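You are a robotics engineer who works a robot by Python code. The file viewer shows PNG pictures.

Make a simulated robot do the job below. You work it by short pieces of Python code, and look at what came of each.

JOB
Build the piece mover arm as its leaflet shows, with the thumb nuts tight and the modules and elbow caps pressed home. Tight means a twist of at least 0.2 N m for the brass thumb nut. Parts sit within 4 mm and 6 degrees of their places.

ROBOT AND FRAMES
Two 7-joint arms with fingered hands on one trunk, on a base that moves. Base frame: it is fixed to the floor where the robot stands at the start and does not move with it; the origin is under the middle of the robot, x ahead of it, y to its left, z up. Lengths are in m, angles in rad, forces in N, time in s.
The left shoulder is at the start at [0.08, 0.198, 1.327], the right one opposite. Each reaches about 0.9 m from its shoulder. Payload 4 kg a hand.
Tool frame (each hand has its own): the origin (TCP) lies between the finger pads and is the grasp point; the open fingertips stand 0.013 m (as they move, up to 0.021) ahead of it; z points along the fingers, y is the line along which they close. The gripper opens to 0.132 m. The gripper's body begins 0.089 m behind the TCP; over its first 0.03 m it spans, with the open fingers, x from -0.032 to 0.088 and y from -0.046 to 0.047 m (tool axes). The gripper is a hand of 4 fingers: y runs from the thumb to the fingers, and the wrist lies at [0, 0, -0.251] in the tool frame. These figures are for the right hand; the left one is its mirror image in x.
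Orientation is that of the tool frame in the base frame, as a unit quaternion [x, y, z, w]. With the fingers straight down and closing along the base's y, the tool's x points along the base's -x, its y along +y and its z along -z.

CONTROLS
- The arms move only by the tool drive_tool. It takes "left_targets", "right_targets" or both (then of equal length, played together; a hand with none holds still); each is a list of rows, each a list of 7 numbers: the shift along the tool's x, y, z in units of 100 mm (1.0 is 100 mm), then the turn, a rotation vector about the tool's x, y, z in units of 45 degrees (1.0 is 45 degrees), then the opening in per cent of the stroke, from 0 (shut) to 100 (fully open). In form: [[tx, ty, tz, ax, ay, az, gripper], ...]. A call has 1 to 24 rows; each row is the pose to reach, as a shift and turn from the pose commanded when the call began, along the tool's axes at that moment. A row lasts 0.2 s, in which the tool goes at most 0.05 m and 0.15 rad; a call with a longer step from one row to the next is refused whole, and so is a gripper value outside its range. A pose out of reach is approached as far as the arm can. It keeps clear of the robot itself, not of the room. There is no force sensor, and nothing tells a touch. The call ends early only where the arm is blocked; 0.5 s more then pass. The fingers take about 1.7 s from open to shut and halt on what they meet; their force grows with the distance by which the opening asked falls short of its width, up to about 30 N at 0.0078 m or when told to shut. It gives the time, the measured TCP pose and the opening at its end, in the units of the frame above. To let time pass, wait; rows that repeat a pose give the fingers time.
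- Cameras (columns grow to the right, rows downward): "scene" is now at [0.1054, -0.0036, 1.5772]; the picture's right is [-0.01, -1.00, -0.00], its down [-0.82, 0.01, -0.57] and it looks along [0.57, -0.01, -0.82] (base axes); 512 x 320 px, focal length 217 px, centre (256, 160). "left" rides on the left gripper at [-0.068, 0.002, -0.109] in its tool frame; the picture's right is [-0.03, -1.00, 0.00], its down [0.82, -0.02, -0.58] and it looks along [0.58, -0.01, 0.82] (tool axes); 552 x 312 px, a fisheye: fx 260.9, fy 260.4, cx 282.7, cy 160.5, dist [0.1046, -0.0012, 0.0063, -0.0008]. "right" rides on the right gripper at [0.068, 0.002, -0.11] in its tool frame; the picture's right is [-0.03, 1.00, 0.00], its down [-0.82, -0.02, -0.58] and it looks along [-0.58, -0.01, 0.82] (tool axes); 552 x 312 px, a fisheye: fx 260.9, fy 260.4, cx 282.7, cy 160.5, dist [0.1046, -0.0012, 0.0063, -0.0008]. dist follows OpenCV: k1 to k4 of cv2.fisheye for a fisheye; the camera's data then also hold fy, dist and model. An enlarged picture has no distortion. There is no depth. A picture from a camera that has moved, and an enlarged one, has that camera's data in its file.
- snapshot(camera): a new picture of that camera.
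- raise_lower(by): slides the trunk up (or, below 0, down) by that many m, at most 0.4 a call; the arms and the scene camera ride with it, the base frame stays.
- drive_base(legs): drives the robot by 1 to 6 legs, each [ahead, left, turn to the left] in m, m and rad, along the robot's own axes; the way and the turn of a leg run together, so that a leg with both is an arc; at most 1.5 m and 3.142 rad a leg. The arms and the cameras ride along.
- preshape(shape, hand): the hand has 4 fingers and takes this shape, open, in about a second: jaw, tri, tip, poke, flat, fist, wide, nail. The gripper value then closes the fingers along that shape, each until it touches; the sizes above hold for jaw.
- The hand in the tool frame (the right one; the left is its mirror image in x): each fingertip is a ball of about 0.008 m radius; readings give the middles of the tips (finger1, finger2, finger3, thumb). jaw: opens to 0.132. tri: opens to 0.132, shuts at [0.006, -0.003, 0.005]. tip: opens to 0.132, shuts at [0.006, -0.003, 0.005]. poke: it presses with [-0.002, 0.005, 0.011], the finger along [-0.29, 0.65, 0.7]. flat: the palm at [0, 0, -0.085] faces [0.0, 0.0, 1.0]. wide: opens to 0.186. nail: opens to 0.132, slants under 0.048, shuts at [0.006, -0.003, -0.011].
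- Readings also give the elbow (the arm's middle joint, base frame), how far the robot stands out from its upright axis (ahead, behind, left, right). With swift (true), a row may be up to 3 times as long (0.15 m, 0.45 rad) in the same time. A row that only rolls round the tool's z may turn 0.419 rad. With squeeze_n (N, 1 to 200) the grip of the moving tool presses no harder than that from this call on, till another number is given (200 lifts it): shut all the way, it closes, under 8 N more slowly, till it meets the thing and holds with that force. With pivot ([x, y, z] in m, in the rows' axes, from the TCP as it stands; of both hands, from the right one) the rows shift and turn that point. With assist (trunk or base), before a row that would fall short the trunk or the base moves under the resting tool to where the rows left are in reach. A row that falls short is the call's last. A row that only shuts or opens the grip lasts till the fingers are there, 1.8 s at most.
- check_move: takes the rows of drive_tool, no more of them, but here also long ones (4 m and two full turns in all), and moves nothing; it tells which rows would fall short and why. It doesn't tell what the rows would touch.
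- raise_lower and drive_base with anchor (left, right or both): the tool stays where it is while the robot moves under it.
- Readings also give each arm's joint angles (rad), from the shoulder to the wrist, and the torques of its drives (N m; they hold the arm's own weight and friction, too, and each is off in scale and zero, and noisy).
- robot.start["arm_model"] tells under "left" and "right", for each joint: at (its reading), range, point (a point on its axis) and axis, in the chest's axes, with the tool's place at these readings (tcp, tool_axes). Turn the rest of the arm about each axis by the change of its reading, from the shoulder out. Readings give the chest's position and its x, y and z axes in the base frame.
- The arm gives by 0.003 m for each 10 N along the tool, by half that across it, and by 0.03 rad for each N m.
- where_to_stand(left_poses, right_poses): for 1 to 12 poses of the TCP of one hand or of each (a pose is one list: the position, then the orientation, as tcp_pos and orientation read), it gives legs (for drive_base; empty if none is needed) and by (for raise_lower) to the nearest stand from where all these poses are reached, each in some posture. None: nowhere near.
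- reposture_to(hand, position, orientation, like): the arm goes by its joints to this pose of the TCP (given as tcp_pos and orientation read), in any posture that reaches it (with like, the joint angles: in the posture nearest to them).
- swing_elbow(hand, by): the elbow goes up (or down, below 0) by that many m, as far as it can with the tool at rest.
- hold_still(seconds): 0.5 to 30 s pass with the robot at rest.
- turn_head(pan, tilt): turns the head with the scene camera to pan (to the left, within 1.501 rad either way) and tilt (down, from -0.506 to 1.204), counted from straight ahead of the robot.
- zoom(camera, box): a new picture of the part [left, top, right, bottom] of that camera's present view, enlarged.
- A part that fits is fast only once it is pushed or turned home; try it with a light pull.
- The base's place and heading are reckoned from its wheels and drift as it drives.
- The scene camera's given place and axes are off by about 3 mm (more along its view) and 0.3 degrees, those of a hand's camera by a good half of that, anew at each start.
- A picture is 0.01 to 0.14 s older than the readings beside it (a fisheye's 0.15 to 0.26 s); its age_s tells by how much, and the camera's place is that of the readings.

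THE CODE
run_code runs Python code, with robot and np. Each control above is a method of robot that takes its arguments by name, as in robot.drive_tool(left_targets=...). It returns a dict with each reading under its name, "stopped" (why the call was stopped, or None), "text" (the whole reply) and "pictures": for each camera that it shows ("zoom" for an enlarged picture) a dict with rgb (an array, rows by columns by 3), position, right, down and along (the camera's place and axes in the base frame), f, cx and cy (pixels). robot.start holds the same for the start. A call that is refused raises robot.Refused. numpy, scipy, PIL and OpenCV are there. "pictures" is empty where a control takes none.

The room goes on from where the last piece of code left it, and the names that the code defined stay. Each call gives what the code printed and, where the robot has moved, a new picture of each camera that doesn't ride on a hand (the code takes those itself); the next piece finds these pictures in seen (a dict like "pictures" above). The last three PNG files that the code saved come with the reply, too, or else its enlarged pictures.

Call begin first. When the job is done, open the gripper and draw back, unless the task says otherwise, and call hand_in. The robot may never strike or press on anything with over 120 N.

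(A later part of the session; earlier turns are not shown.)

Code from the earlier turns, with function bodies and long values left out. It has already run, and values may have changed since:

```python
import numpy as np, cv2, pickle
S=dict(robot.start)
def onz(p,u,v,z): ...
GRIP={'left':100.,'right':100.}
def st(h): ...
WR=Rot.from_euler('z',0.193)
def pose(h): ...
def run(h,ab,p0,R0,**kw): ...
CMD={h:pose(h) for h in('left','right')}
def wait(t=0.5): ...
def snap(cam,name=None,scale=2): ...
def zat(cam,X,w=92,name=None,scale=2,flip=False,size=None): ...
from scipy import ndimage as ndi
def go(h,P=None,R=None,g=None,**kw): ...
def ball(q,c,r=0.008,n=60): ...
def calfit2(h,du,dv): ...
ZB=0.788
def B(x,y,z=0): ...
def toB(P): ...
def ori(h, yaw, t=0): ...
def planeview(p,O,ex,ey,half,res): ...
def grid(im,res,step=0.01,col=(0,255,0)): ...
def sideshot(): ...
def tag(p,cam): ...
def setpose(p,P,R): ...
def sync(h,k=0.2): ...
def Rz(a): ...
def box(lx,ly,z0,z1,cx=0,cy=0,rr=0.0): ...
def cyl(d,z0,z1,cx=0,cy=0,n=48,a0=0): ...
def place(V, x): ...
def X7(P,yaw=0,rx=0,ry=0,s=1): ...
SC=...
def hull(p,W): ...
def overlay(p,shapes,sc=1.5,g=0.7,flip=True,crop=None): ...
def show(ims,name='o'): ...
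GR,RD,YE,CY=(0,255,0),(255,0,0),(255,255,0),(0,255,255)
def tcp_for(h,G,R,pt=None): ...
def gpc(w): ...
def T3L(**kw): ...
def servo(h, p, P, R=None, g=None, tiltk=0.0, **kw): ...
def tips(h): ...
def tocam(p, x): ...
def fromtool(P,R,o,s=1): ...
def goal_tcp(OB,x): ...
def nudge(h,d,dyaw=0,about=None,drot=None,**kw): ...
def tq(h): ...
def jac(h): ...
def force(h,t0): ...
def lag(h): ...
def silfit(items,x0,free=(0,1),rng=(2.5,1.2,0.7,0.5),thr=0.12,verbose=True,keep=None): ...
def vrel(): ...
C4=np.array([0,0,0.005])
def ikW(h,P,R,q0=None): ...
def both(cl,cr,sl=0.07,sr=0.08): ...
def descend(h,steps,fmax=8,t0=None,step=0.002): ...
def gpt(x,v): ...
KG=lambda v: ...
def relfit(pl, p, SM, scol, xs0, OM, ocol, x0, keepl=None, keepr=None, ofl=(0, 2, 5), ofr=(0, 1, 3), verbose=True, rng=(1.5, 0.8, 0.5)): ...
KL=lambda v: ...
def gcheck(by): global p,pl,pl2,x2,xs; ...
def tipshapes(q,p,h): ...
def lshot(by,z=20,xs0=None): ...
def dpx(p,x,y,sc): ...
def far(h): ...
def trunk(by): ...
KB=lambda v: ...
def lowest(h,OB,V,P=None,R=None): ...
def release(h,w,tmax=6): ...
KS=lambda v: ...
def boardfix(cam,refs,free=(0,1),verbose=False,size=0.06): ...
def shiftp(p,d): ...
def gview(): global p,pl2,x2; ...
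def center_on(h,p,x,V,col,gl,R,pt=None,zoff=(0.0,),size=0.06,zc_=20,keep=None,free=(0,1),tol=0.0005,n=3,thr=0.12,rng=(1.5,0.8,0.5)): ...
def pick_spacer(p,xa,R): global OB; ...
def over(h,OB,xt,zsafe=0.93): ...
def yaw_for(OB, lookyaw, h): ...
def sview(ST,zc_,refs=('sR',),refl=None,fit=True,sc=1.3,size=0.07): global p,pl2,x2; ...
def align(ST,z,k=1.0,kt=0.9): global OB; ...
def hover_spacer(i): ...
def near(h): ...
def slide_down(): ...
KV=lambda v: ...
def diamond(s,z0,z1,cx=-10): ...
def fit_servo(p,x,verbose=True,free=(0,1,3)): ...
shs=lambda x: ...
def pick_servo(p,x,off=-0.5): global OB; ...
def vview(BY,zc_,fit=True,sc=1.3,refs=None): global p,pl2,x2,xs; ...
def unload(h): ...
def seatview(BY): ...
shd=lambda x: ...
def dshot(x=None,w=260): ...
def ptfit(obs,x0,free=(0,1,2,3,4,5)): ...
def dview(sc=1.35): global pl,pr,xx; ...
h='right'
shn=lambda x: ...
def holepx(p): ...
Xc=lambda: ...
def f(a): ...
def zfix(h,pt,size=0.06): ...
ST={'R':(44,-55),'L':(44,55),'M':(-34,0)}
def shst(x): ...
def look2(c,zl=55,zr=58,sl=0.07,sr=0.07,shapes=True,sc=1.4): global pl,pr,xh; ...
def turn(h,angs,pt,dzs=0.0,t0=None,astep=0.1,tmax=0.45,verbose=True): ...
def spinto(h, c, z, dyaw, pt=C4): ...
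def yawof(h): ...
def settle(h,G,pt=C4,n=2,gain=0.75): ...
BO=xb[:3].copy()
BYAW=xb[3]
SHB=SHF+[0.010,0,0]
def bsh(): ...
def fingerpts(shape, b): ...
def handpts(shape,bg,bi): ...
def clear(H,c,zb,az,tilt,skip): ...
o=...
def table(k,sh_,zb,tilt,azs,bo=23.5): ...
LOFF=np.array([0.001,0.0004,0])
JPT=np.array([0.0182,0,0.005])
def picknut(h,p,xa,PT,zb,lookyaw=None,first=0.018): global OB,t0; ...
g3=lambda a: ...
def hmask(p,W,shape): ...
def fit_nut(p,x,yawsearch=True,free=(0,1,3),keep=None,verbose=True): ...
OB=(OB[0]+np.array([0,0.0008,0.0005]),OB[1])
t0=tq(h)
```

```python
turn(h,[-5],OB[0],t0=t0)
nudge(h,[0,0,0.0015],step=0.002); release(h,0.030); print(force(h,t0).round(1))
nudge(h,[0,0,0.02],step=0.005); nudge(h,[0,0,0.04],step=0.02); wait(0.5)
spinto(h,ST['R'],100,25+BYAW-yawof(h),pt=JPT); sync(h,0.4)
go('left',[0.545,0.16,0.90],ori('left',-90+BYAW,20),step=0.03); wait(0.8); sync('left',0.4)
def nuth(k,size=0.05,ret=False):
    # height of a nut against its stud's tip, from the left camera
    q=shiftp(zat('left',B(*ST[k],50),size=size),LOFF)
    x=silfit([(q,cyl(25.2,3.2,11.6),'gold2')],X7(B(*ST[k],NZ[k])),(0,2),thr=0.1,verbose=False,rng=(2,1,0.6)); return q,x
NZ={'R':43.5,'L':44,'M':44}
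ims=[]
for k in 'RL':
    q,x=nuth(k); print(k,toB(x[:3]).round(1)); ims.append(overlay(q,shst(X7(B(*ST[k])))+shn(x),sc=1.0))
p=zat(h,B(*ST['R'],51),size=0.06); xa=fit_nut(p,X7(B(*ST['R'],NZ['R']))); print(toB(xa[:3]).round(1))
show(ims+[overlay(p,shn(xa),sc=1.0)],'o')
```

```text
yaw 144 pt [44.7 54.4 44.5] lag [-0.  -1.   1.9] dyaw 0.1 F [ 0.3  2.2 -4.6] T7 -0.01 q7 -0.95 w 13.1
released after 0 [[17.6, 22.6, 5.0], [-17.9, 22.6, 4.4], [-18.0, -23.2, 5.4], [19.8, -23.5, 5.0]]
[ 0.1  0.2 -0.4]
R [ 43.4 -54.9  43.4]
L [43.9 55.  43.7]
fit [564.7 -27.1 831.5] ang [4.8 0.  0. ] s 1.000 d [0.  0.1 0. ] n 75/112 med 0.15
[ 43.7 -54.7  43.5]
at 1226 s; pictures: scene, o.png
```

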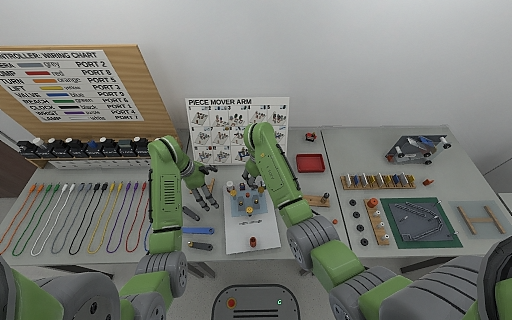

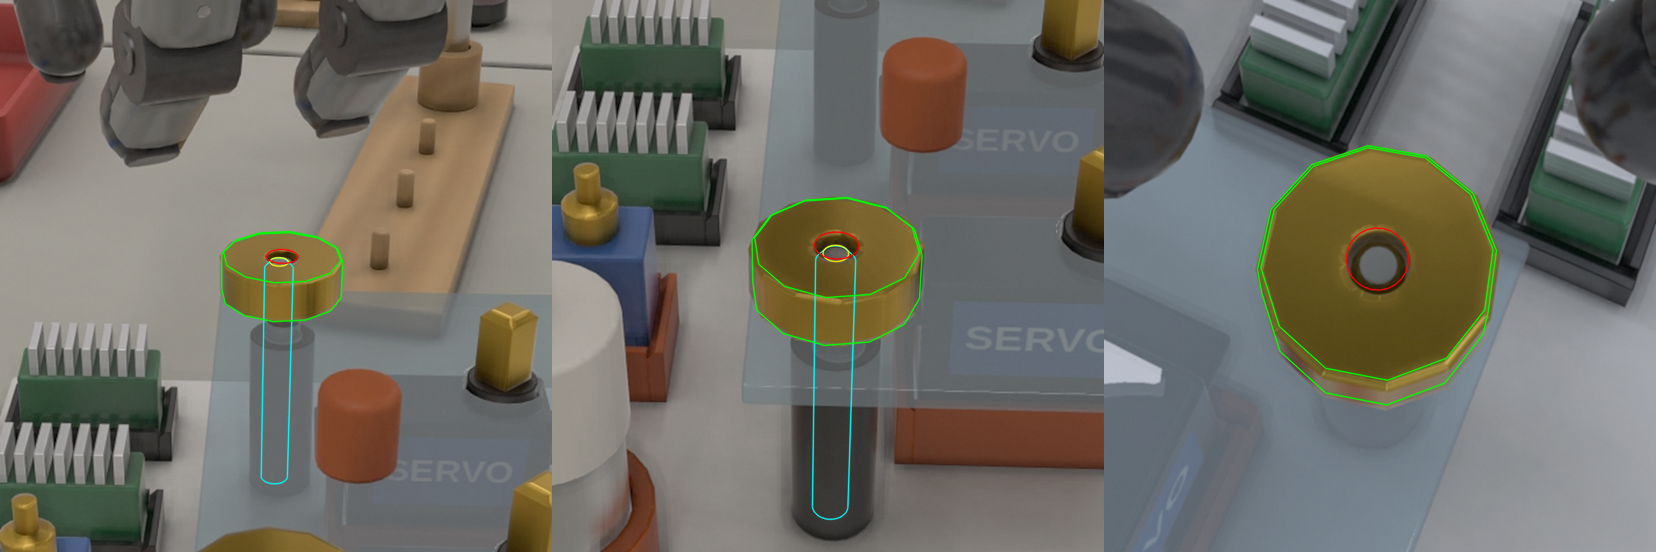

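```python
def wrench(h,t0):
    # twist about the vertical through the pinch, from the wrist drive, corrected for the side force
    F=force(h,t0); R=pose(h)[1]; Fw=WR.inv().apply(F); Ft=R.inv().apply(Fw); T7=(tq(h)-t0)[6]
    return F,T7,T7-JPT[0]*Ft[1]
def regrip(h,k,azmax,sq=14,zb=None,lift=0.0,tilt=0,wopen=0.030,verbose=True):
    global t0,xa,p
    zb=max(50.7,NZ[k]+8.0) if zb is None else zb
    # wind back
    y0=yawof(h); tgt=azmax+BYAW-8; d=(tgt-y0)%360; d=d-360 if d>270 else d
    if lift: nudge(h,[0,0,lift],step=0.01)
    P,R=CMD[h]; G=toB(P+R.apply(JPT)); spinto(h,G[:2],G[2],d,pt=JPT)
    p=zat(h,B(*ST[k],51),size=0.06); xa=fit_nut(p,X7(B(*ST[k],NZ[k])),verbose=False)
    ly=azmax+BYAW-((azmax+BYAW-(xa[3]+15))%30); R=ori(h,ly,tilt)
    assert np.linalg.norm(toB(xa[:3])[:2]-ST[k])<5,toB(xa[:3])
    t1=tq(h); G=np.r_[xa[:2],ZB+zb/1000]
    if (p['P']+p['R'].apply(JPT))[2]-G[2]>0.006:
        servo(h,p,tcp_for(h,G+[0,0,0.014],R,JPT),R,step=0.01,astep=0.14); wait(0.5)
        p=zat(h,B(*ST[k],51),size=0.06); xa=fit_nut(p,xa,yawsearch=False,verbose=False); G=np.r_[xa[:2],ZB+zb/1000]; t1=tq(h)
    servo(h,p,tcp_for(h,G,R,JPT),R,step=0.005,astep=0.14); wait(0.5)
    for i in range(3):
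        p=zat(h,B(*ST[k],51),size=0.06); xa=fit_nut(p,xa,yawsearch=False,verbose=False); e=tcp_for(h,np.r_[xa[:2],G[2]],R,JPT)-p['P']
        if (np.abs(e[:2]).max()<0.0006 and abs(e[2])<0.0012) or i==2: break
        nudge(h,[0.7*e[0],0.7*e[1],0.5*e[2]],step=0.002); wait(0.5)
    t0=tq(h)
    go(h,g=0,squeeze_n=sq); wait(0.7)
    if verbose: print('grip az %.0f'%(ly-BYAW),'nut',toB(xa[:3])[:2].round(1),'yaw %.1f'%(xa[3]%30),'e',(e*1000).round(1),'F0',force(h,t1).round(1),'F',force(h,t0).round(1),[t[1] for t in tips(h)])
    return ly-BYAW
def sweep(h,total,step,tmax=0.25,fmax=8,press=2.0,verbose=True):
    done=0; log=[]; hit=False
    while done<total-0.5:
        a=min(step,total-done); P,R=CMD[h]; c=P+R.apply(JPT); n=max(1,int(np.ceil(np.radians(a)/0.1)))
        F=force(h,t0); dz=np.clip((-press-F[2])*0.0002,-0.0006,0.0006) if done else -0.0008
        r=run(h,[(c+Rz(-a*i/n).apply(P-c)+[0,0,dz],Rz(-a*i/n)*R,GRIP[h]) for i in range(1,n+1)],P,R); wait(0.5); done+=a
        F,T7,T=wrench(h,t0); log.append('%.0f: T %.2f/%.2f F %.0f,%.0f,%.0f'%(done,T7,T,*F))
        if r.get('bad') or T>tmax or np.hypot(*F[:2])>fmax: hit=True; break
    if verbose: print(' | '.join(log))
    return done,hit
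def letgo(h,w=0.030):
    go(h,g=gpc(w))
    for i in range(10):
        wait(0.5); y=np.abs(np.array(S[h+'_fingertips'])[:,1])
        if y.min()>w/2+0.008-0.0015: break
    else: print('fingers not open',tips(h))
    nudge(h,[0,0,0.001],step=0.002)
az=regrip(h,'R',30); im0=overlay(p,shn(xa),sc=1.0)
d,hit=sweep(h,az+102,30); pa=zfix(h,JPT); letgo(h)
TURN={'R':d,'L':0,'M':0}
q,x=nuth('R'); print(toB(x[:3]).round(1))
show([im0,overlay(pa,[],sc=1.0),overlay(q,shst(X7(B(*ST['R'])))+shn(x),sc=1.0)],'o')
```

```text
grip az 13 nut [ 45.  -54.3] yaw 2.9 e [ 0.1  0.3 -0.1] F0 [ 0.1 -1.2  0.9] F [ 0.1 -1.4  1.5] [17.7, 5.7, -6.0, -18.4]
30: T 0.00/-0.01 F 1,1,-1 | 60: T 0.01/0.01 F 1,-0,-1 | 90: T 0.08/0.05 F 1,1,-2 | 115: T 0.09/0.05 F 2,0,-2
[ 43.6 -55.   43.1]
at 1243 s; pictures: scene, o.png
```

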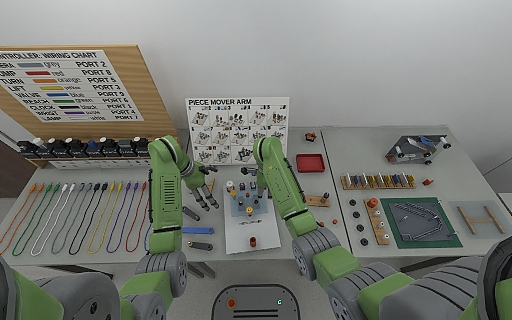

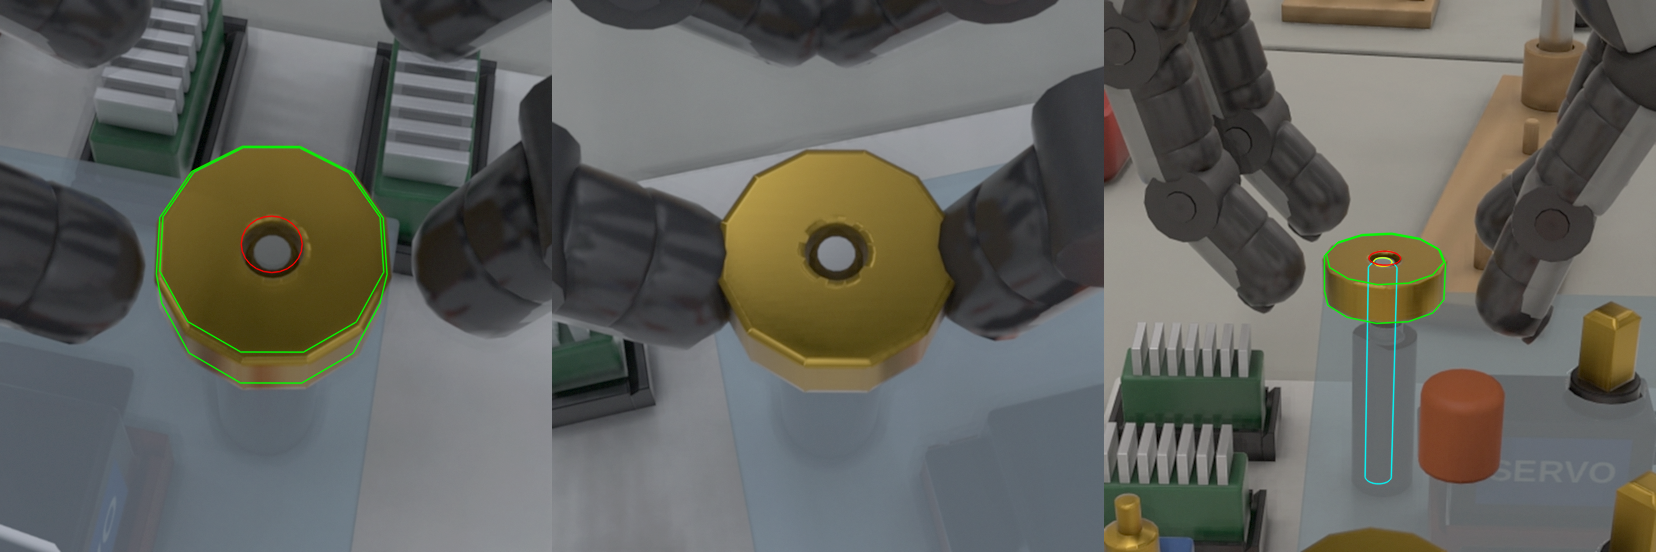

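```python
NZ['R']=43.1
for s_ in range(5):
    az=regrip(h,'R',30)
    d,hit=sweep(h,az+102,30,tmax=0.15); TURN['R']+=d
    if hit: print('HIT'); break
    letgo(h); q,x=nuth('R'); NZ['R']=toB(x[:3])[2]; print('total %.0f'%TURN['R'],'height %.1f'%NZ['R'])
pa=zfix(h,JPT); q,x=nuth('R')
show([overlay(pa,[],sc=1.2),overlay(q,shst(X7(B(*ST['R'])))+shn(x),sc=1.2)],'o')
```

```text
few edges 2
few edges 5
grip az 7 nut [ 44.4 -54.7] yaw 28.1 e [ 0.4  0.1 -0.8] F0 [-6.  -3.4  2.6] F [-7.6 -2.9  4.9] [3.5, 6.4, -3.9, -4.3]
30: T 0.00/-0.07 F -7,5,0
HIT
at 1253 s; pictures: scene, o.png
```

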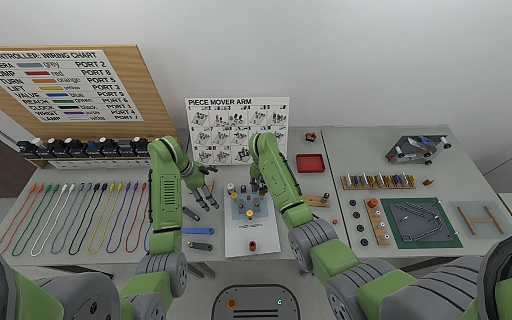

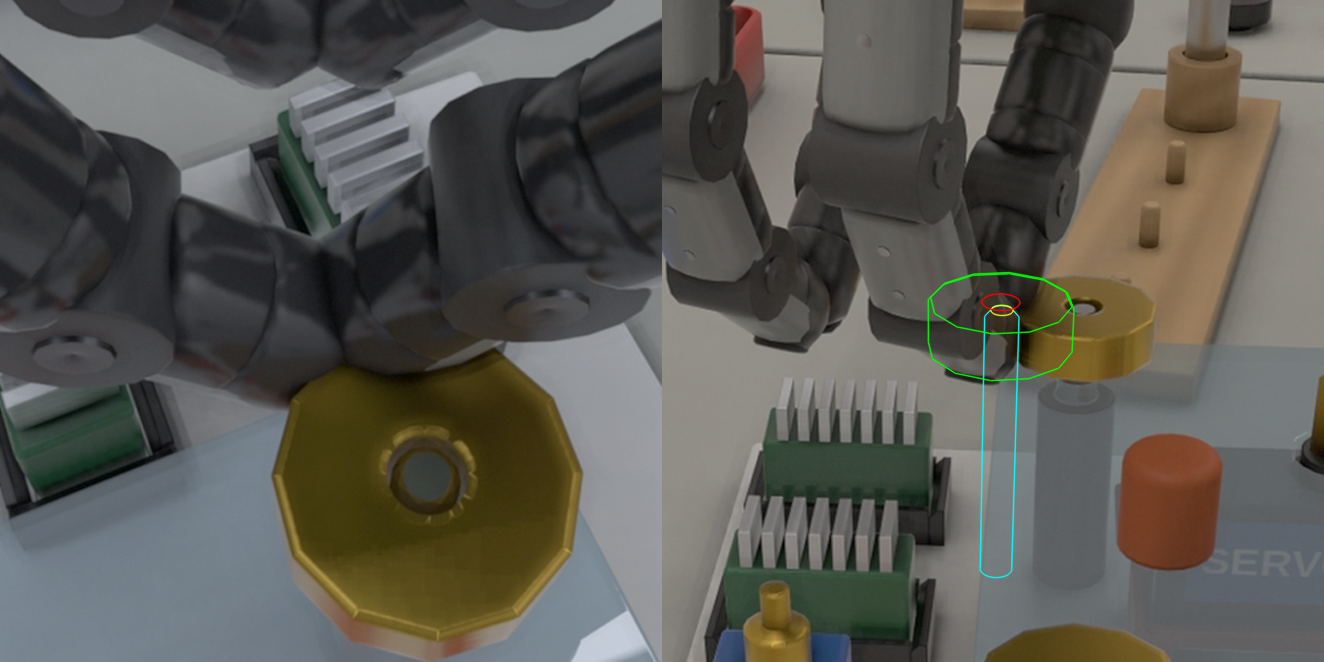

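```python
nudge(h,[0.004,0,0.003],step=0.002); nudge(h,[0,0,0.03],step=0.008)
go(h,[0.53,-0.01,0.93],ori(h,0,0),g=100,squeeze_n=200); wait(1.0); sync(h,0.4)
pr=snap(h,'r',2); pl=snap('left','l',2)
```

```text
at 1257 s; pictures: scene, r.png, l.png
```

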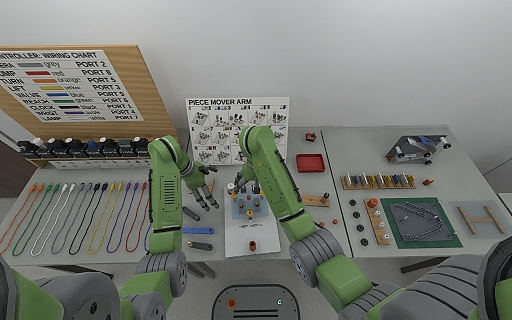

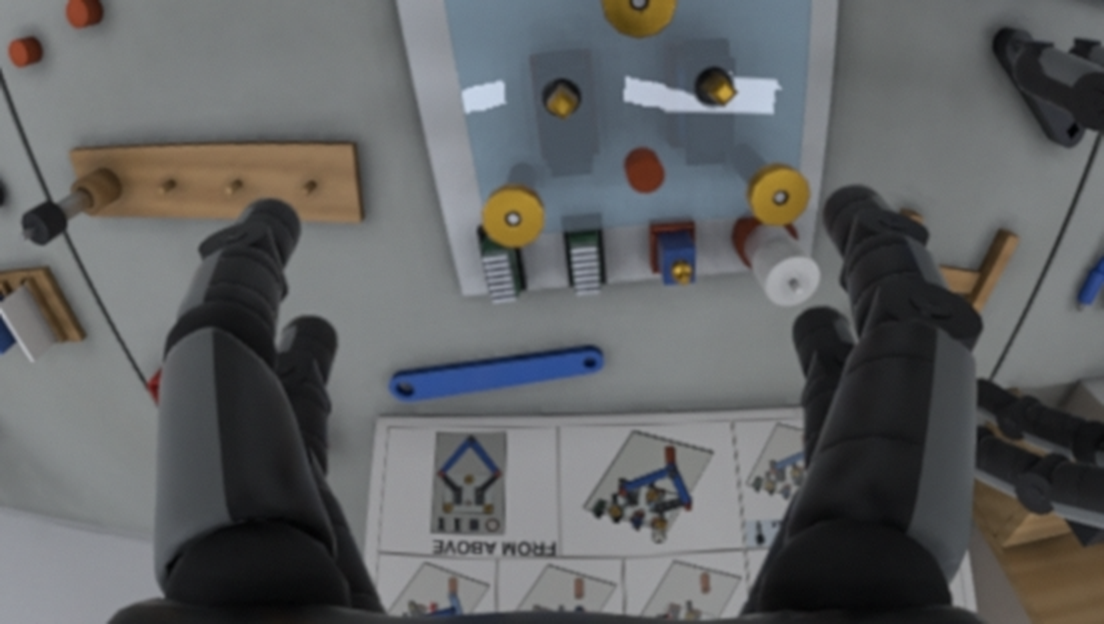

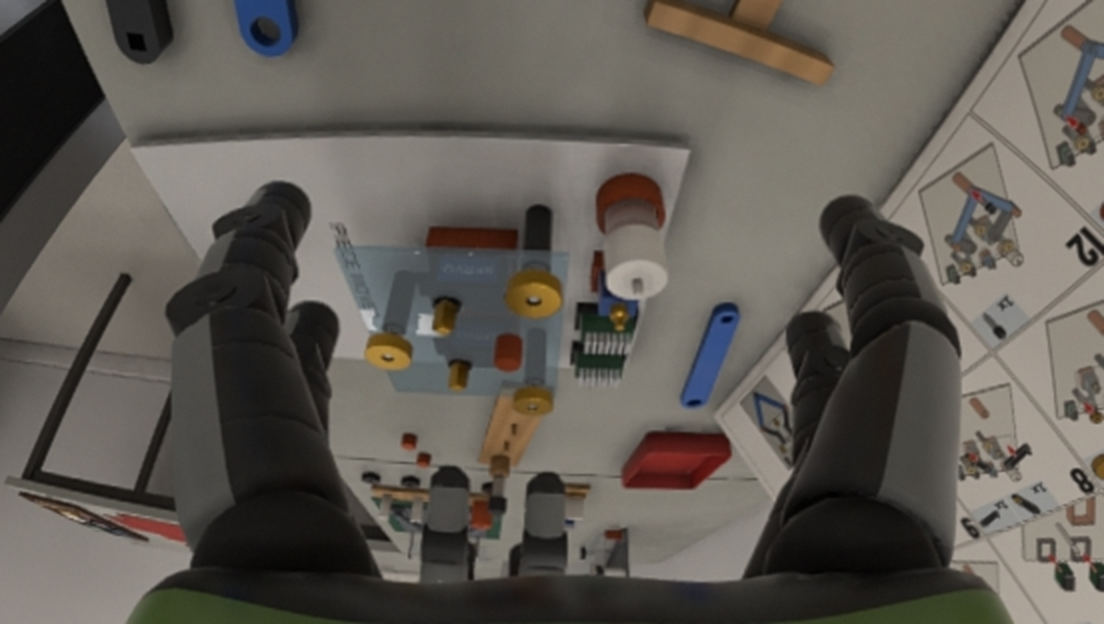

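```python
obs=[([44,-55,54],(pr,256.5,109)),([44,55,54],(pr,390,98.5)),([-34,0,54],(pr,320,1))]
xb=ptfit(obs,X7(BO,BYAW),(0,1,3)); BO=xb[:3].copy(); BYAW=xb[3]; print(xb)
def reloc(cam,keys=('R','L','sR','sL'),showit=True,update=True):
    global BO,BYAW
    items=[]; qs=[]
    for k in keys:
        if k in ST: c=ST[k]; V=cyl(25.1,NZ[k]+3.2,NZ[k]+11.4,*c)
        else: c=(0,-30 if k=='sR' else 30); V=SHB+[0,c[1]/1000,0]
        q=zat(cam,B(*c,51),size=0.05)
        if cam=='left': q=shiftp(q,LOFF)
        items.append((q,V,'gold2'))
    x=silfit(items,X7(BO,BYAW),(0,1,3),rng=(3,1.5,0.7,0.5))
    if update: BO=x[:3].copy(); BYAW=x[3]
    if showit: show([overlay(q,[(place(V,x),GR)],sc=0.75) for q,V,_ in items],'o')
    return x
reloc('right')
```

```text
res [0.2 0.2 0.4]
[0.5023 0.0204 0.788  4.4009 0.     0.     1.    ]
fit [502.7  20.3 788. ] ang [4.7 0.  0. ] s 1.000 d [ 0.4 -0.2  0. ] n 215/332 med 0.16
at 1257 s; pictures: o.png
```

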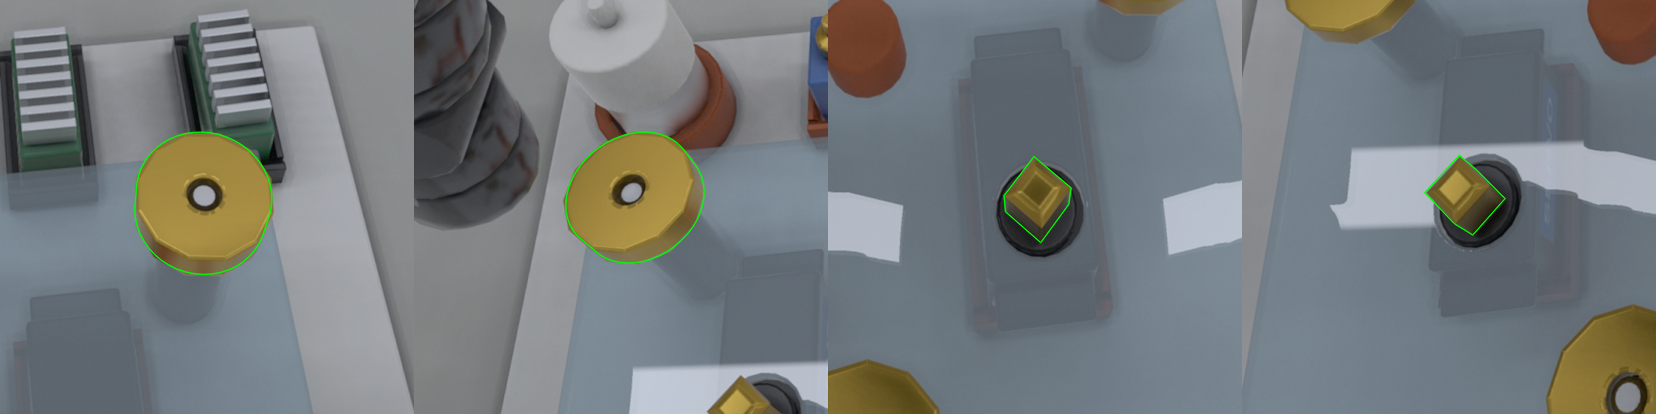

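```python
go(h,g=gpc(0.014)); wait(1.0)
spinto(h,ST['R'],85,0); 
def cagein(h,k,ly_target,zb,verbose=True):
    global t0,xa,p
    P,R=CMD[h]; G=toB(P+R.apply(C4))
    if G[2]<69: nudge(h,[0,0,(71-G[2])/1000],step=0.008)
    spinto(h,ST[k],70,ly_target); sync(h,0.2)
    p=zat(h,B(*ST[k],51),size=0.06); xa=fit_nut(p,X7(B(*ST[k],NZ[k])),verbose=False)
    assert np.linalg.norm(toB(xa[:3])[:2]-ST[k])<4,toB(xa[:3])
    t1=tq(h); G=np.r_[xa[:2],ZB+zb/1000]
    servo(h,p,tcp_for(h,G+[0,0,0.001],p['R'],C4),step=0.004); wait(0.5)
    for i in range(3):
        p=zat(h,B(*ST[k],51),size=0.06); xa=fit_nut(p,xa,yawsearch=(i==0),verbose=False); e=tcp_for(h,np.r_[xa[:2],G[2]],p['R'],C4)-p['P']
        if (np.abs(e[:2]).max()<0.0006 and abs(e[2])<0.0012) or i==2: break
        nudge(h,[0.7*e[0],0.7*e[1],0.5*e[2]],step=0.002); wait(0.5)
    t0=tq(h); F0=force(h,t1)
    go(h,g=0.15); wait(0.7)
    print('cage az %.0f'%(yawof(h)-BYAW),'nut',toB(xa[:3])[:2].round(1),'yaw %.1f'%(xa[3]%30),'e',(e*1000).round(1),'F0',F0.round(1),'F',force(h,t0).round(1),tips(h))
def nutinhand(h,k):
    q=zfix(h,C4,0.05); x=fit_nut(q,X7(np.r_[(q['P']+q['R'].apply(C4))[:2],ZB+NZ[k]/1000]),verbose=False)
    o=tocam(q,x)[0]*1000; m=q['R'].as_matrix(); return q,x,o,(x[3]-np.degrees(np.arctan2(-m[0,1],m[1,1])))%30
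cagein(h,'R',180+BYAW,52.5); im0=overlay(p,shn(xa),sc=1.0)
q,x,o,ry=nutinhand(h,'R'); print(o.round(1),ry)
show([im0,overlay(q,shn(x),sc=1.0),overlay(zat('left',B(*ST['R'],50),size=0.06),[],sc=1.0)],'o')
```

```text
Traceback (most recent call last):
  File "code179", line 3, in <module>
    spinto(h,ST['R'],85,0);
    ~~~~~~^^^^^^^^^^^^^^^^
  File "code147", line 10, in spinto
    r=run(h,rows,P,R); wait(0.5); return r
  File "code9", line 23, in run
    r=upd(robot.drive_tool(**{h+'_targets':rel(p0,R0,ch)},**kw))
          ~~~~~~~~~~~~~~~~^^^^^^^^^^^^^^^^^^^^^^^^^^^^^^^^^^^^^
Refused: row 1 steps farther than a row can; nothing moved
at 1261 s; pictures: scene
```

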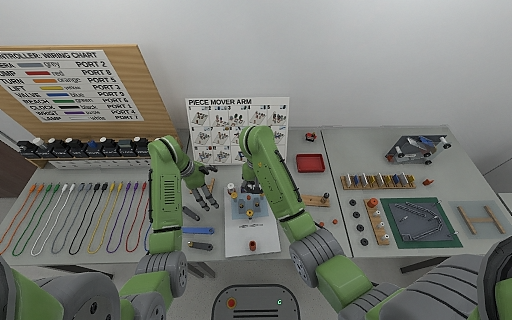

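```python
def spinto(h,c,z,dyaw,pt=C4,step=0.02):
    P,R=CMD[h]; G0=P+R.apply(pt); G1=B(*c,z); n=max(1,int(np.ceil(abs(np.radians(dyaw))/0.14)),int(np.ceil(np.linalg.norm(G1-G0)/step)))
    rows=[]
    for i in range(1,n+1):
        Ri=Rz(dyaw*i/n)*R; rows.append((G0+(G1-G0)*i/n-Ri.apply(pt),Ri,GRIP[h]))
    r=run(h,rows,P,R); wait(0.5); return r
spinto(h,ST['R'],85,0)
def cagein(h,k,dyaw,zb,verbose=True):
    global t0,xa,p
    P,R=CMD[h]; G=toB(P+R.apply(C4))
    if G[2]<69: nudge(h,[0,0,(71-G[2])/1000],step=0.008)
    spinto(h,ST[k],71,dyaw); sync(h,0.2)
    p=zat(h,B(*ST[k],51),size=0.06); xa=fit_nut(p,X7(B(*ST[k],NZ[k])),verbose=False)
    assert np.linalg.norm(toB(xa[:3])[:2]-ST[k])<4,toB(xa[:3])
    t1=tq(h); G=np.r_[xa[:2],ZB+zb/1000]
    servo(h,p,tcp_for(h,G+[0,0,0.001],p['R'],C4),step=0.004); wait(0.5)
    for i in range(3):
        p=zat(h,B(*ST[k],51),size=0.06); xa=fit_nut(p,xa,yawsearch=(i==0),verbose=False); e=tcp_for(h,np.r_[xa[:2],G[2]],p['R'],C4)-p['P']
        if (np.abs(e[:2]).max()<0.0006 and abs(e[2])<0.0012) or i==2: break
        nudge(h,[0.7*e[0],0.7*e[1],0.5*e[2]],step=0.002); wait(0.5)
    t0=tq(h); F0=force(h,t1)
    go(h,g=0.15); wait(0.7)
    print('cage az %.0f'%(yawof(h)-BYAW),'nut',toB(xa[:3])[:2].round(1),'yaw %.1f'%(xa[3]%30),'e',(e*1000).round(1),'F0',F0.round(1),'F',force(h,t0).round(1),tips(h))
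def nutinhand(h,k):
    q=zfix(h,C4,0.05); x=fit_nut(q,X7(np.r_[(q['P']+q['R'].apply(C4))[:2],ZB+NZ[k]/1000]),verbose=False)
    o=tocam(q,x)[0]*1000; m=q['R'].as_matrix(); return q,x,o,(x[3]-np.degrees(np.arctan2(-m[0,1],m[1,1])))%30
cagein(h,'R',180+BYAW,52.5); im0=overlay(p,shn(xa),sc=1.0)
q,x,o,ry=nutinhand(h,'R'); print(o.round(1),ry)
show([im0,overlay(q,shn(x),sc=1.0),overlay(zat('left',B(*ST['R'],50),size=0.06),[],sc=1.0)],'o')
```

```text
cage az -180 nut [ 44.1 -54.5] yaw 12.6 e [-0.6  0.2 -0.4] F0 [ 0.1  0.1 -0.3] F [-0.  -1.6  3.2] [[18.2, 4.0, 4.5], [-17.9, 2.8, 2.6], [-18.5, -3.9, 4.6], [19.0, -1.6, 3.6]]
[-3.8  0.6 14.7] 6.2562971525904345
at 1273 s; pictures: scene, o.png
```

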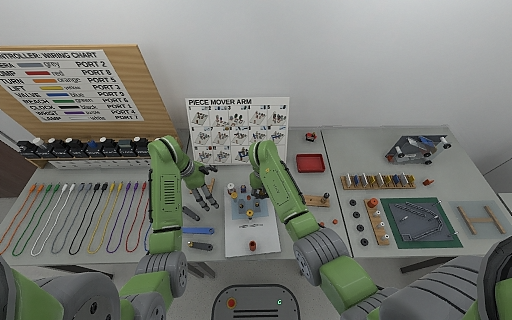

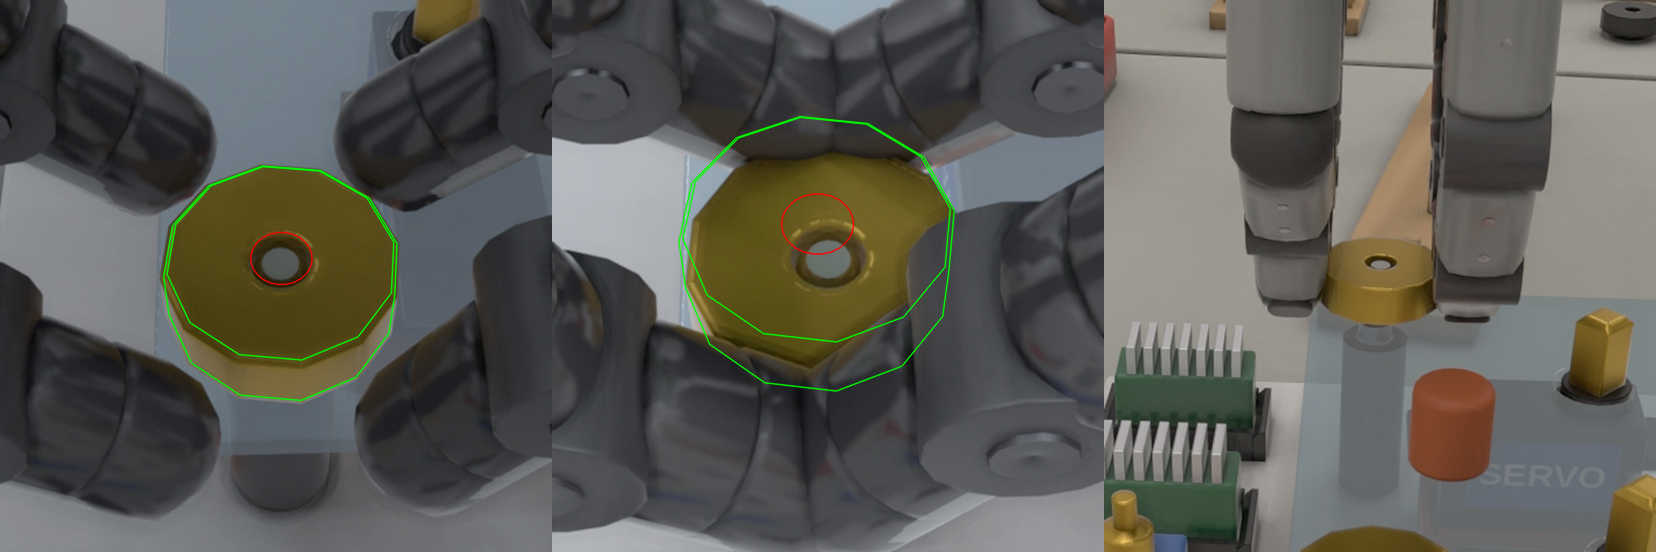

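```python
def studtip(h,k,pt=C4):
    q=zfix(h,pt,0.05); s=SC['gold2'](np.asarray(q['rgb']).astype(np.float32)); g=ndi.binary_closing(s>0.35,iterations=2)
    holes=ndi.binary_opening(ndi.binary_fill_holes(g)&~g,iterations=4); l,n=ndi.label(holes)
    if n==0: return q,None
    kk=1+np.argmax(ndi.sum(holes,l,range(1,n+1))); yy,xx=np.nonzero(l==kk)
    X=onz(q,xx.mean()+0.5,yy.mean()+0.5,ZB+0.054); return q,q['R'].inv().apply(X-q['P'])*1000
def spin(h,k,total,step=20,fmax=5,tmax=0.14,dmax=2.5):
    done=0; q,o0=studtip(h,k); print('start',o0.round(1)); why=''
    while done<total-0.5:
        a=min(step,total-done); P,R=CMD[h]; c=P+R.apply(C4); n=max(1,int(np.ceil(np.radians(a)/0.09)))
        r=run(h,[(c+Rz(-a*i/n).apply(P-c),Rz(-a*i/n)*R,GRIP[h]) for i in range(1,n+1)],P,R); wait(0.5); done+=a
        F=force(h,t0); T=(tq(h)-t0)[6]; q,o=studtip(h,k)
        print('%.0f T %.2f F'%(done,T),F.round(1),'tip',None if o is None else o.round(1),'zb %.1f'%toB(pose(h)[0]+pose(h)[1].apply(C4))[2])
        if r.get('bad'): why='bad'
        elif np.hypot(*F[:2])>fmax: why='force'
        elif T>tmax: why='torque'
        elif o is None or abs(o[1])>dmax: why='drift'
        if why: break
    return done,why,q
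d,why,q=spin(h,'R',120,15); print(why)
show([overlay(q,[],sc=1.0),overlay(zat('left',B(*ST['R'],50),size=0.06),[],sc=1.0)],'o')
```

```text
start [-0.6 -0.2  3.7]
15 T 0.07 F [0.1 1.6 4.3] tip [-0.7  0.3  4.4] zb 54.7
30 T 0.06 F [1.  1.9 3.8] tip [-0.9  0.4  4.9] zb 55.0
45 T 0.02 F [0.4 1.5 2.6] tip [-0.8  0.4  4.7] zb 54.7
60 T 0.02 F [0.3 1.7 3. ] tip [-0.8  0.3  4.8] zb 54.7
75 T 0.03 F [0.3 1.8 2.5] tip [-0.6  0.2  4.8] zb 55.0
90 T 0.04 F [0.3 1.5 2.3] tip [-0.4  0.1  4.9] zb 55.1
105 T 0.00 F [0.3 2.2 1.3] tip [-0.4  0.1  4.5] zb 54.8
120 T 0.00 F [0.1 1.9 1.6] tip [-0.6 -0.1  4.9] zb 55.0
at 1285 s; pictures: scene, o.png
```

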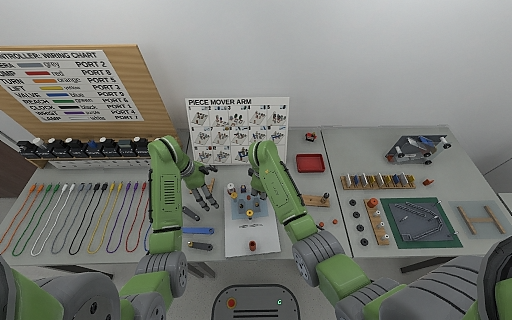

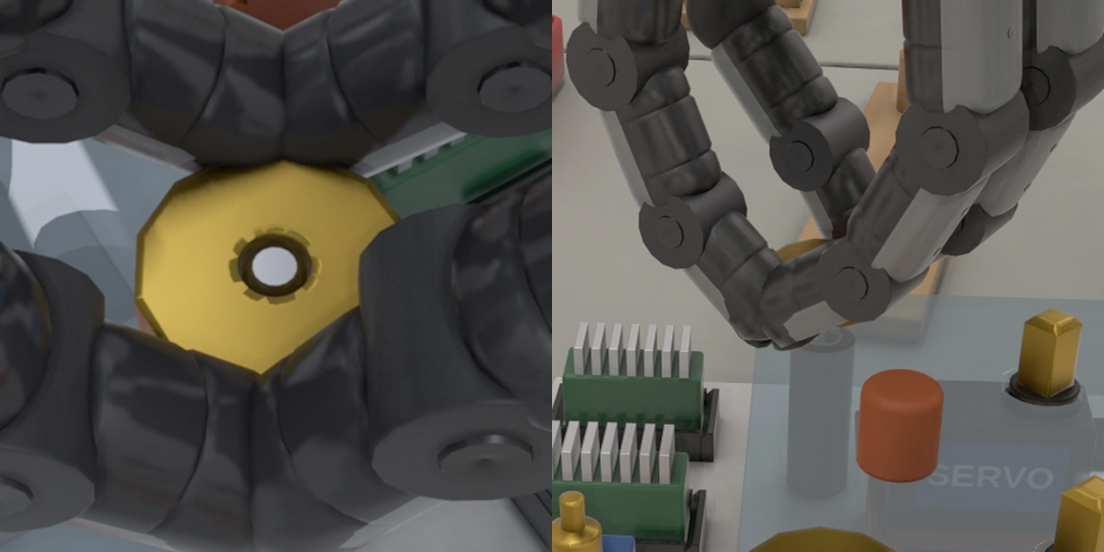

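```python
print('cmd',toB(CMD[h][0]+CMD[h][1].apply(C4)).round(1),lag(h).round(1),S['chest position'],tips(h))
nudge(h,[0,0,-0.001],step=0.002)
d2,why,q=spin(h,'R',160,20); print(why)
letgo(h,0.014); nudge(h,[0,0,0.02],step=0.006); wait(0.5)
q2,x=nuth('R'); print(toB(x[:3]).round(1)); st(h)
show([overlay(q,[],sc=1.0),overlay(q2,shst(X7(B(*ST['R'])))+shn(x),sc=1.0)],'o')
```

```text
cmd [ 44.6 -54.6  53.4] [-1.3 -0.4  1.6] [0.2478, -0.0644, 1.3713] [[17.7, 5.0, 5.2], [-17.9, 2.8, 2.6], [-18.5, -3.9, 4.6], [18.9, -0.8, 3.4]]
start [-0.2 -0.   4.4]
20 T 0.02 F [0.3 1.9 0. ] tip [-0.4 -0.2  4.2] zb 54.6
40 T 0.04 F [ 2.3  4.1 -0.9] tip [-0.4 -0.5  4.2] zb 54.2
60 T 0.09 F [0.2 4.  1.3] tip [-0.7 -0.8  4.8] zb 54.8
80 T -0.01 F [-0.2  1.7  0.3] tip [-0.7 -0.5  4.4] zb 54.5
100 T 0.01 F [ 0.3  2.4 -0.3] tip [-0.8 -0.5  4.4] zb 54.4
120 T 0.01 F [ 0.1  2.1 -0.3] tip [-0.7 -0.4  4.3] zb 54.6
140 T 0.01 F [-0.3  2.6 -0.5] tip [-0.4 -0.2  4. ] zb 54.6
160 T 0.03 F [ 0.6  2.7 -0.7] tip [-0.4 -0.2  3.7] zb 54.4

[ 44.2 -55.   42.6]
right t=1303.6 [ 0.5531 -0.0305  0.8654] z [ 0.0052 -0.0036 -1.    ] yaw -95.1 w 0.0141 q [-0.386  0.148  0.347  1.333  2.292  2.306  2.77 ]
at 1304 s; pictures: scene, o.png
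```

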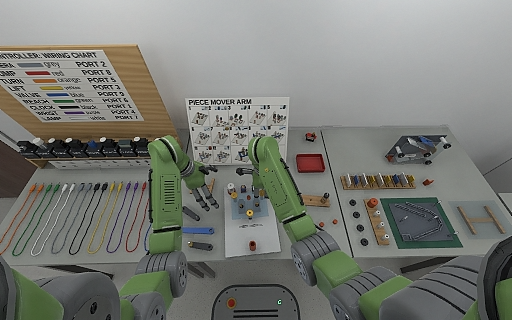

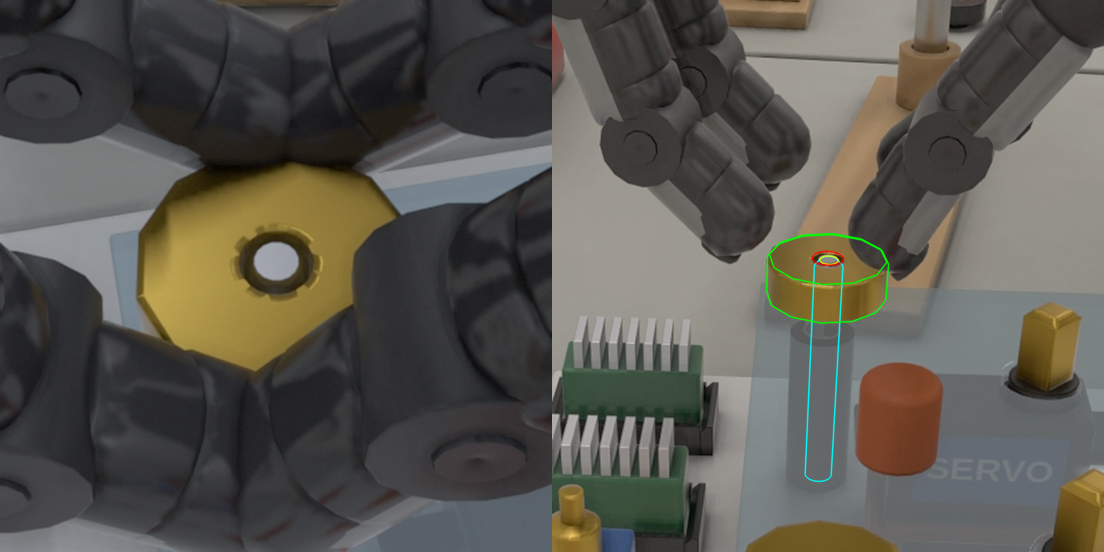

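```python
NZ['R']=42.5
def spin(h,k,total,step=20,fmax=5,tmax=0.14,dmax=2.0):
    done=0; why=''; log=[]
    while done<total-0.5:
        a=min(step,total-done); P,R=CMD[h]; c=P+R.apply(C4); n=max(1,int(np.ceil(np.radians(a)/0.09)))
        r=run(h,[(c+Rz(-a*i/n).apply(P-c),Rz(-a*i/n)*R,GRIP[h]) for i in range(1,n+1)],P,R); wait(0.5); done+=a
        F=force(h,t0); T=(tq(h)-t0)[6]; q,o=studtip(h,k)
        log.append('%.0f T%.2f F%.0f,%.0f,%.0f y%s z%.1f'%(done,T,*F,'?' if o is None else '%.1f'%o[1],toB(pose(h)[0]+pose(h)[1].apply(C4))[2]))
        if r.get('bad'): why='bad'
        elif np.hypot(*F[:2])>fmax: why='force'
        elif T>tmax: why='torque'
        elif o is None or abs(o[1])>dmax: why='drift'
        if why: break
    print(' | '.join(log),why)
    return done,why,q
for s_ in range(2):
    dy=(np.degrees(S[h+'_joint angles'][6])+150)
    cagein(h,'R',dy,52.0)
    d,why,q=spin(h,'R',300,25,fmax=6)
    letgo(h,0.014); nudge(h,[0,0,0.02],step=0.006); wait(0.5)
    q2,x=nuth('R'); NZ['R']=toB(x[:3])[2]; print(toB(x[:3]).round(1))
    if why: break
show([overlay(q,[],sc=1.0),overlay(q2,shst(X7(B(*ST['R'])))+shn(x),sc=1.0)],'o')
```

```text
cage az -151 nut [ 43.6 -54.6] yaw 10.6 e [-0.1  0.4 -0.9] F0 [ 0.1  0.2 -0.1] F [-1.8 -0.4  1.2] [[17.8, 5.3, 2.9], [-18.3, 4.5, 4.5], [-17.6, -3.9, 3.8], [19.0, -4.4, 4.1]]
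25 T0.04 F-3,0,2 y-0.5 z52.8 | 50 T0.01 F-1,-0,1 y-0.8 z52.6 | 75 T0.04 F-0,2,0 y-0.7 z52.7 | 100 T0.03 F1,2,2 y-0.6 z53.3 | 125 T-0.03 F0,2,2 y-1.0 z52.7 | 150 T-0.02 F1,2,2 y-1.2 z52.7 | 175 T0.01 F-1,-2,1 y-1.8 z52.9 | 200 T0.04 F-2,-2,1 y-1.6 z53.7 | 225 T0.03 F-3,-1,1 y-1.7 z53.5 | 250 T0.04 F-2,-1,0 y-0.8 z54.9 | 275 T0.03 F-2,2,-3 y0.5 z53.2 | 300 T0.01 F-2,2,-3 y0.7 z53.2 
[ 44.5 -55.   41.9]
cage az -152 nut [ 43.2 -54. ] yaw 4.1 e [-0.1  0.3 -0.9] F0 [ 0.  -0.1 -0.2] F [-0.7  0.2  0.8] [[17.1, 6.0, 4.8], [-18.7, 5.4, 4.2], [-17.9, -5.3, 5.1], [18.4, -3.6, 3.6]]
25 T0.04 F-2,-2,2 y-0.2 z52.3 | 50 T0.00 F-1,-2,1 y-0.5 z52.5 | 75 T0.01 F-0,1,-0 y-0.3 z52.6 | 100 T0.05 F-2,1,1 y-0.9 z52.6 | 125 T-0.01 F-1,-1,1 y-0.8 z52.6 | 150 T0.00 F-1,-2,0 y-0.8 z52.7 | 175 T-0.01 F-1,-2,1 y-0.4 z52.7 | 200 T0.01 F-1,-3,0 y-0.1 z52.5 | 225 T0.00 F-1,1,-0 y-0.6 z52.8 | 250 T0.02 F-2,2,-0 y0.1 z52.4 | 275 T0.04 F-1,2,-1 y0.3 z52.4 | 300 T-0.02 F0,2,-1 y0.1 z52.7 
[ 44.3 -55.   41.1]
at 1384 s; pictures: scene, o.png
```

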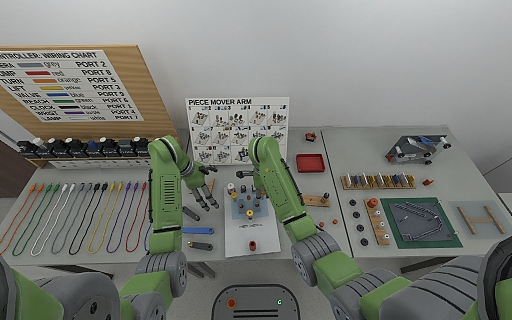

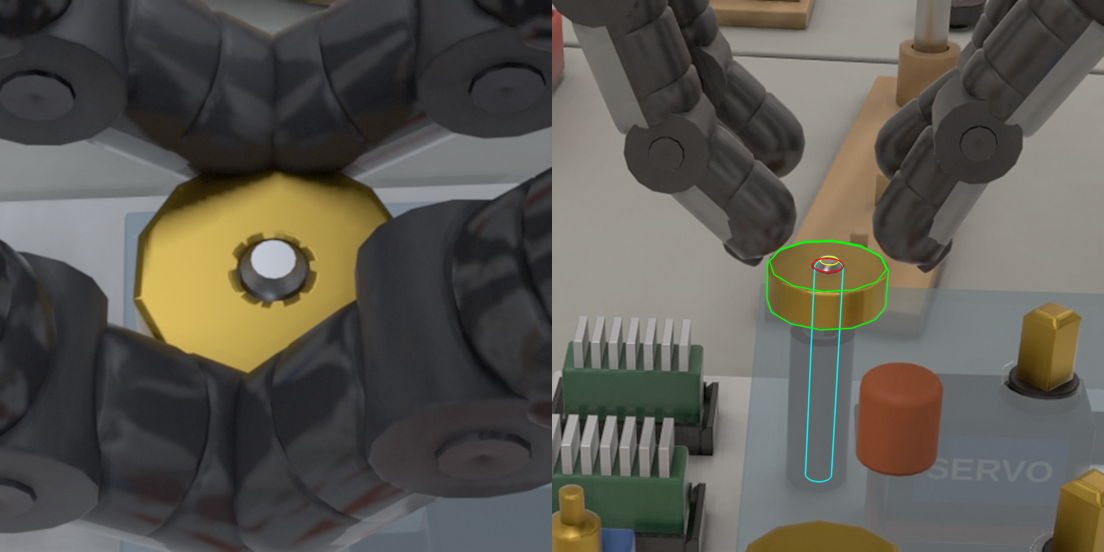

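```python
dy=(np.degrees(S[h+'_joint angles'][6])+150)
cagein(h,'R',dy,51.7); qa,_=studtip(h,'R')
d,why,q=spin(h,'R',300,15,fmax=6,tmax=0.11)
letgo(h,0.014); nudge(h,[0,0,0.02],step=0.006); wait(0.5)
q2,x=nuth('R'); NZ['R']=toB(x[:3])[2]; print(toB(x[:3]).round(1))
show([overlay(qa,[],sc=1.0),overlay(q,[],sc=1.0),overlay(q2,shst(X7(B(*ST['R'])))+shn(x),sc=1.0)],'o')
```

```text
cage az -152 nut [ 43.7 -54.6] yaw 16.0 e [-0.2  0.2 -0.5] F0 [-0.3 -0.1 -0.1] F [-0.1 -0.4  0.6] [[17.8, 5.6, 5.1], [-18.4, 4.9, 3.8], [-17.5, -5.0, 4.4], [19.3, -3.1, 4.3]]
15 T0.00 F0,-2,2 y-0.2 z52.1 | 30 T0.04 F0,-2,1 y-0.3 z51.9 | 45 T0.00 F1,0,0 y-0.1 z52.0 | 60 T-0.03 F0,-2,1 y-0.3 z52.0 | 75 T-0.01 F-0,-2,0 y-0.3 z51.9 | 90 T-0.01 F-0,-2,1 y-0.3 z51.9 | 105 T-0.02 F0,2,-2 y-0.1 z51.2 | 120 T0.01 F-1,-2,0 y-0.4 z51.5 | 135 T0.01 F0,1,0 y-0.3 z51.6 | 150 T-0.02 F-1,-1,1 y-0.2 z51.6 | 165 T0.04 F1,2,-0 y-0.4 z51.6 | 180 T0.06 F-0,-1,1 y-0.2 z51.2 | 195 T0.04 F-0,-2,0 y-0.3 z51.4 | 210 T0.08 F-2,-2,-0 y-0.9 z51.7 | 225 T0.03 F-0,-1,-2 y-0.3 z51.5 | 240 T0.06 F1,-0,-1 y-0.7 z51.5 | 255 T0.02 F-1,-0,-1 y-0.4 z52.1 | 270 T0.05 F-1,-1,-1 y-0.5 z51.9 | 285 T-0.02 F-1,-1,-1 y-0.8 z51.3 | 300 T0.01 F-1,-1,-1 y-0.4 z51.4 
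[ 43.9 -55.   40.6]
at 1431 s; pictures: scene, o.png
```

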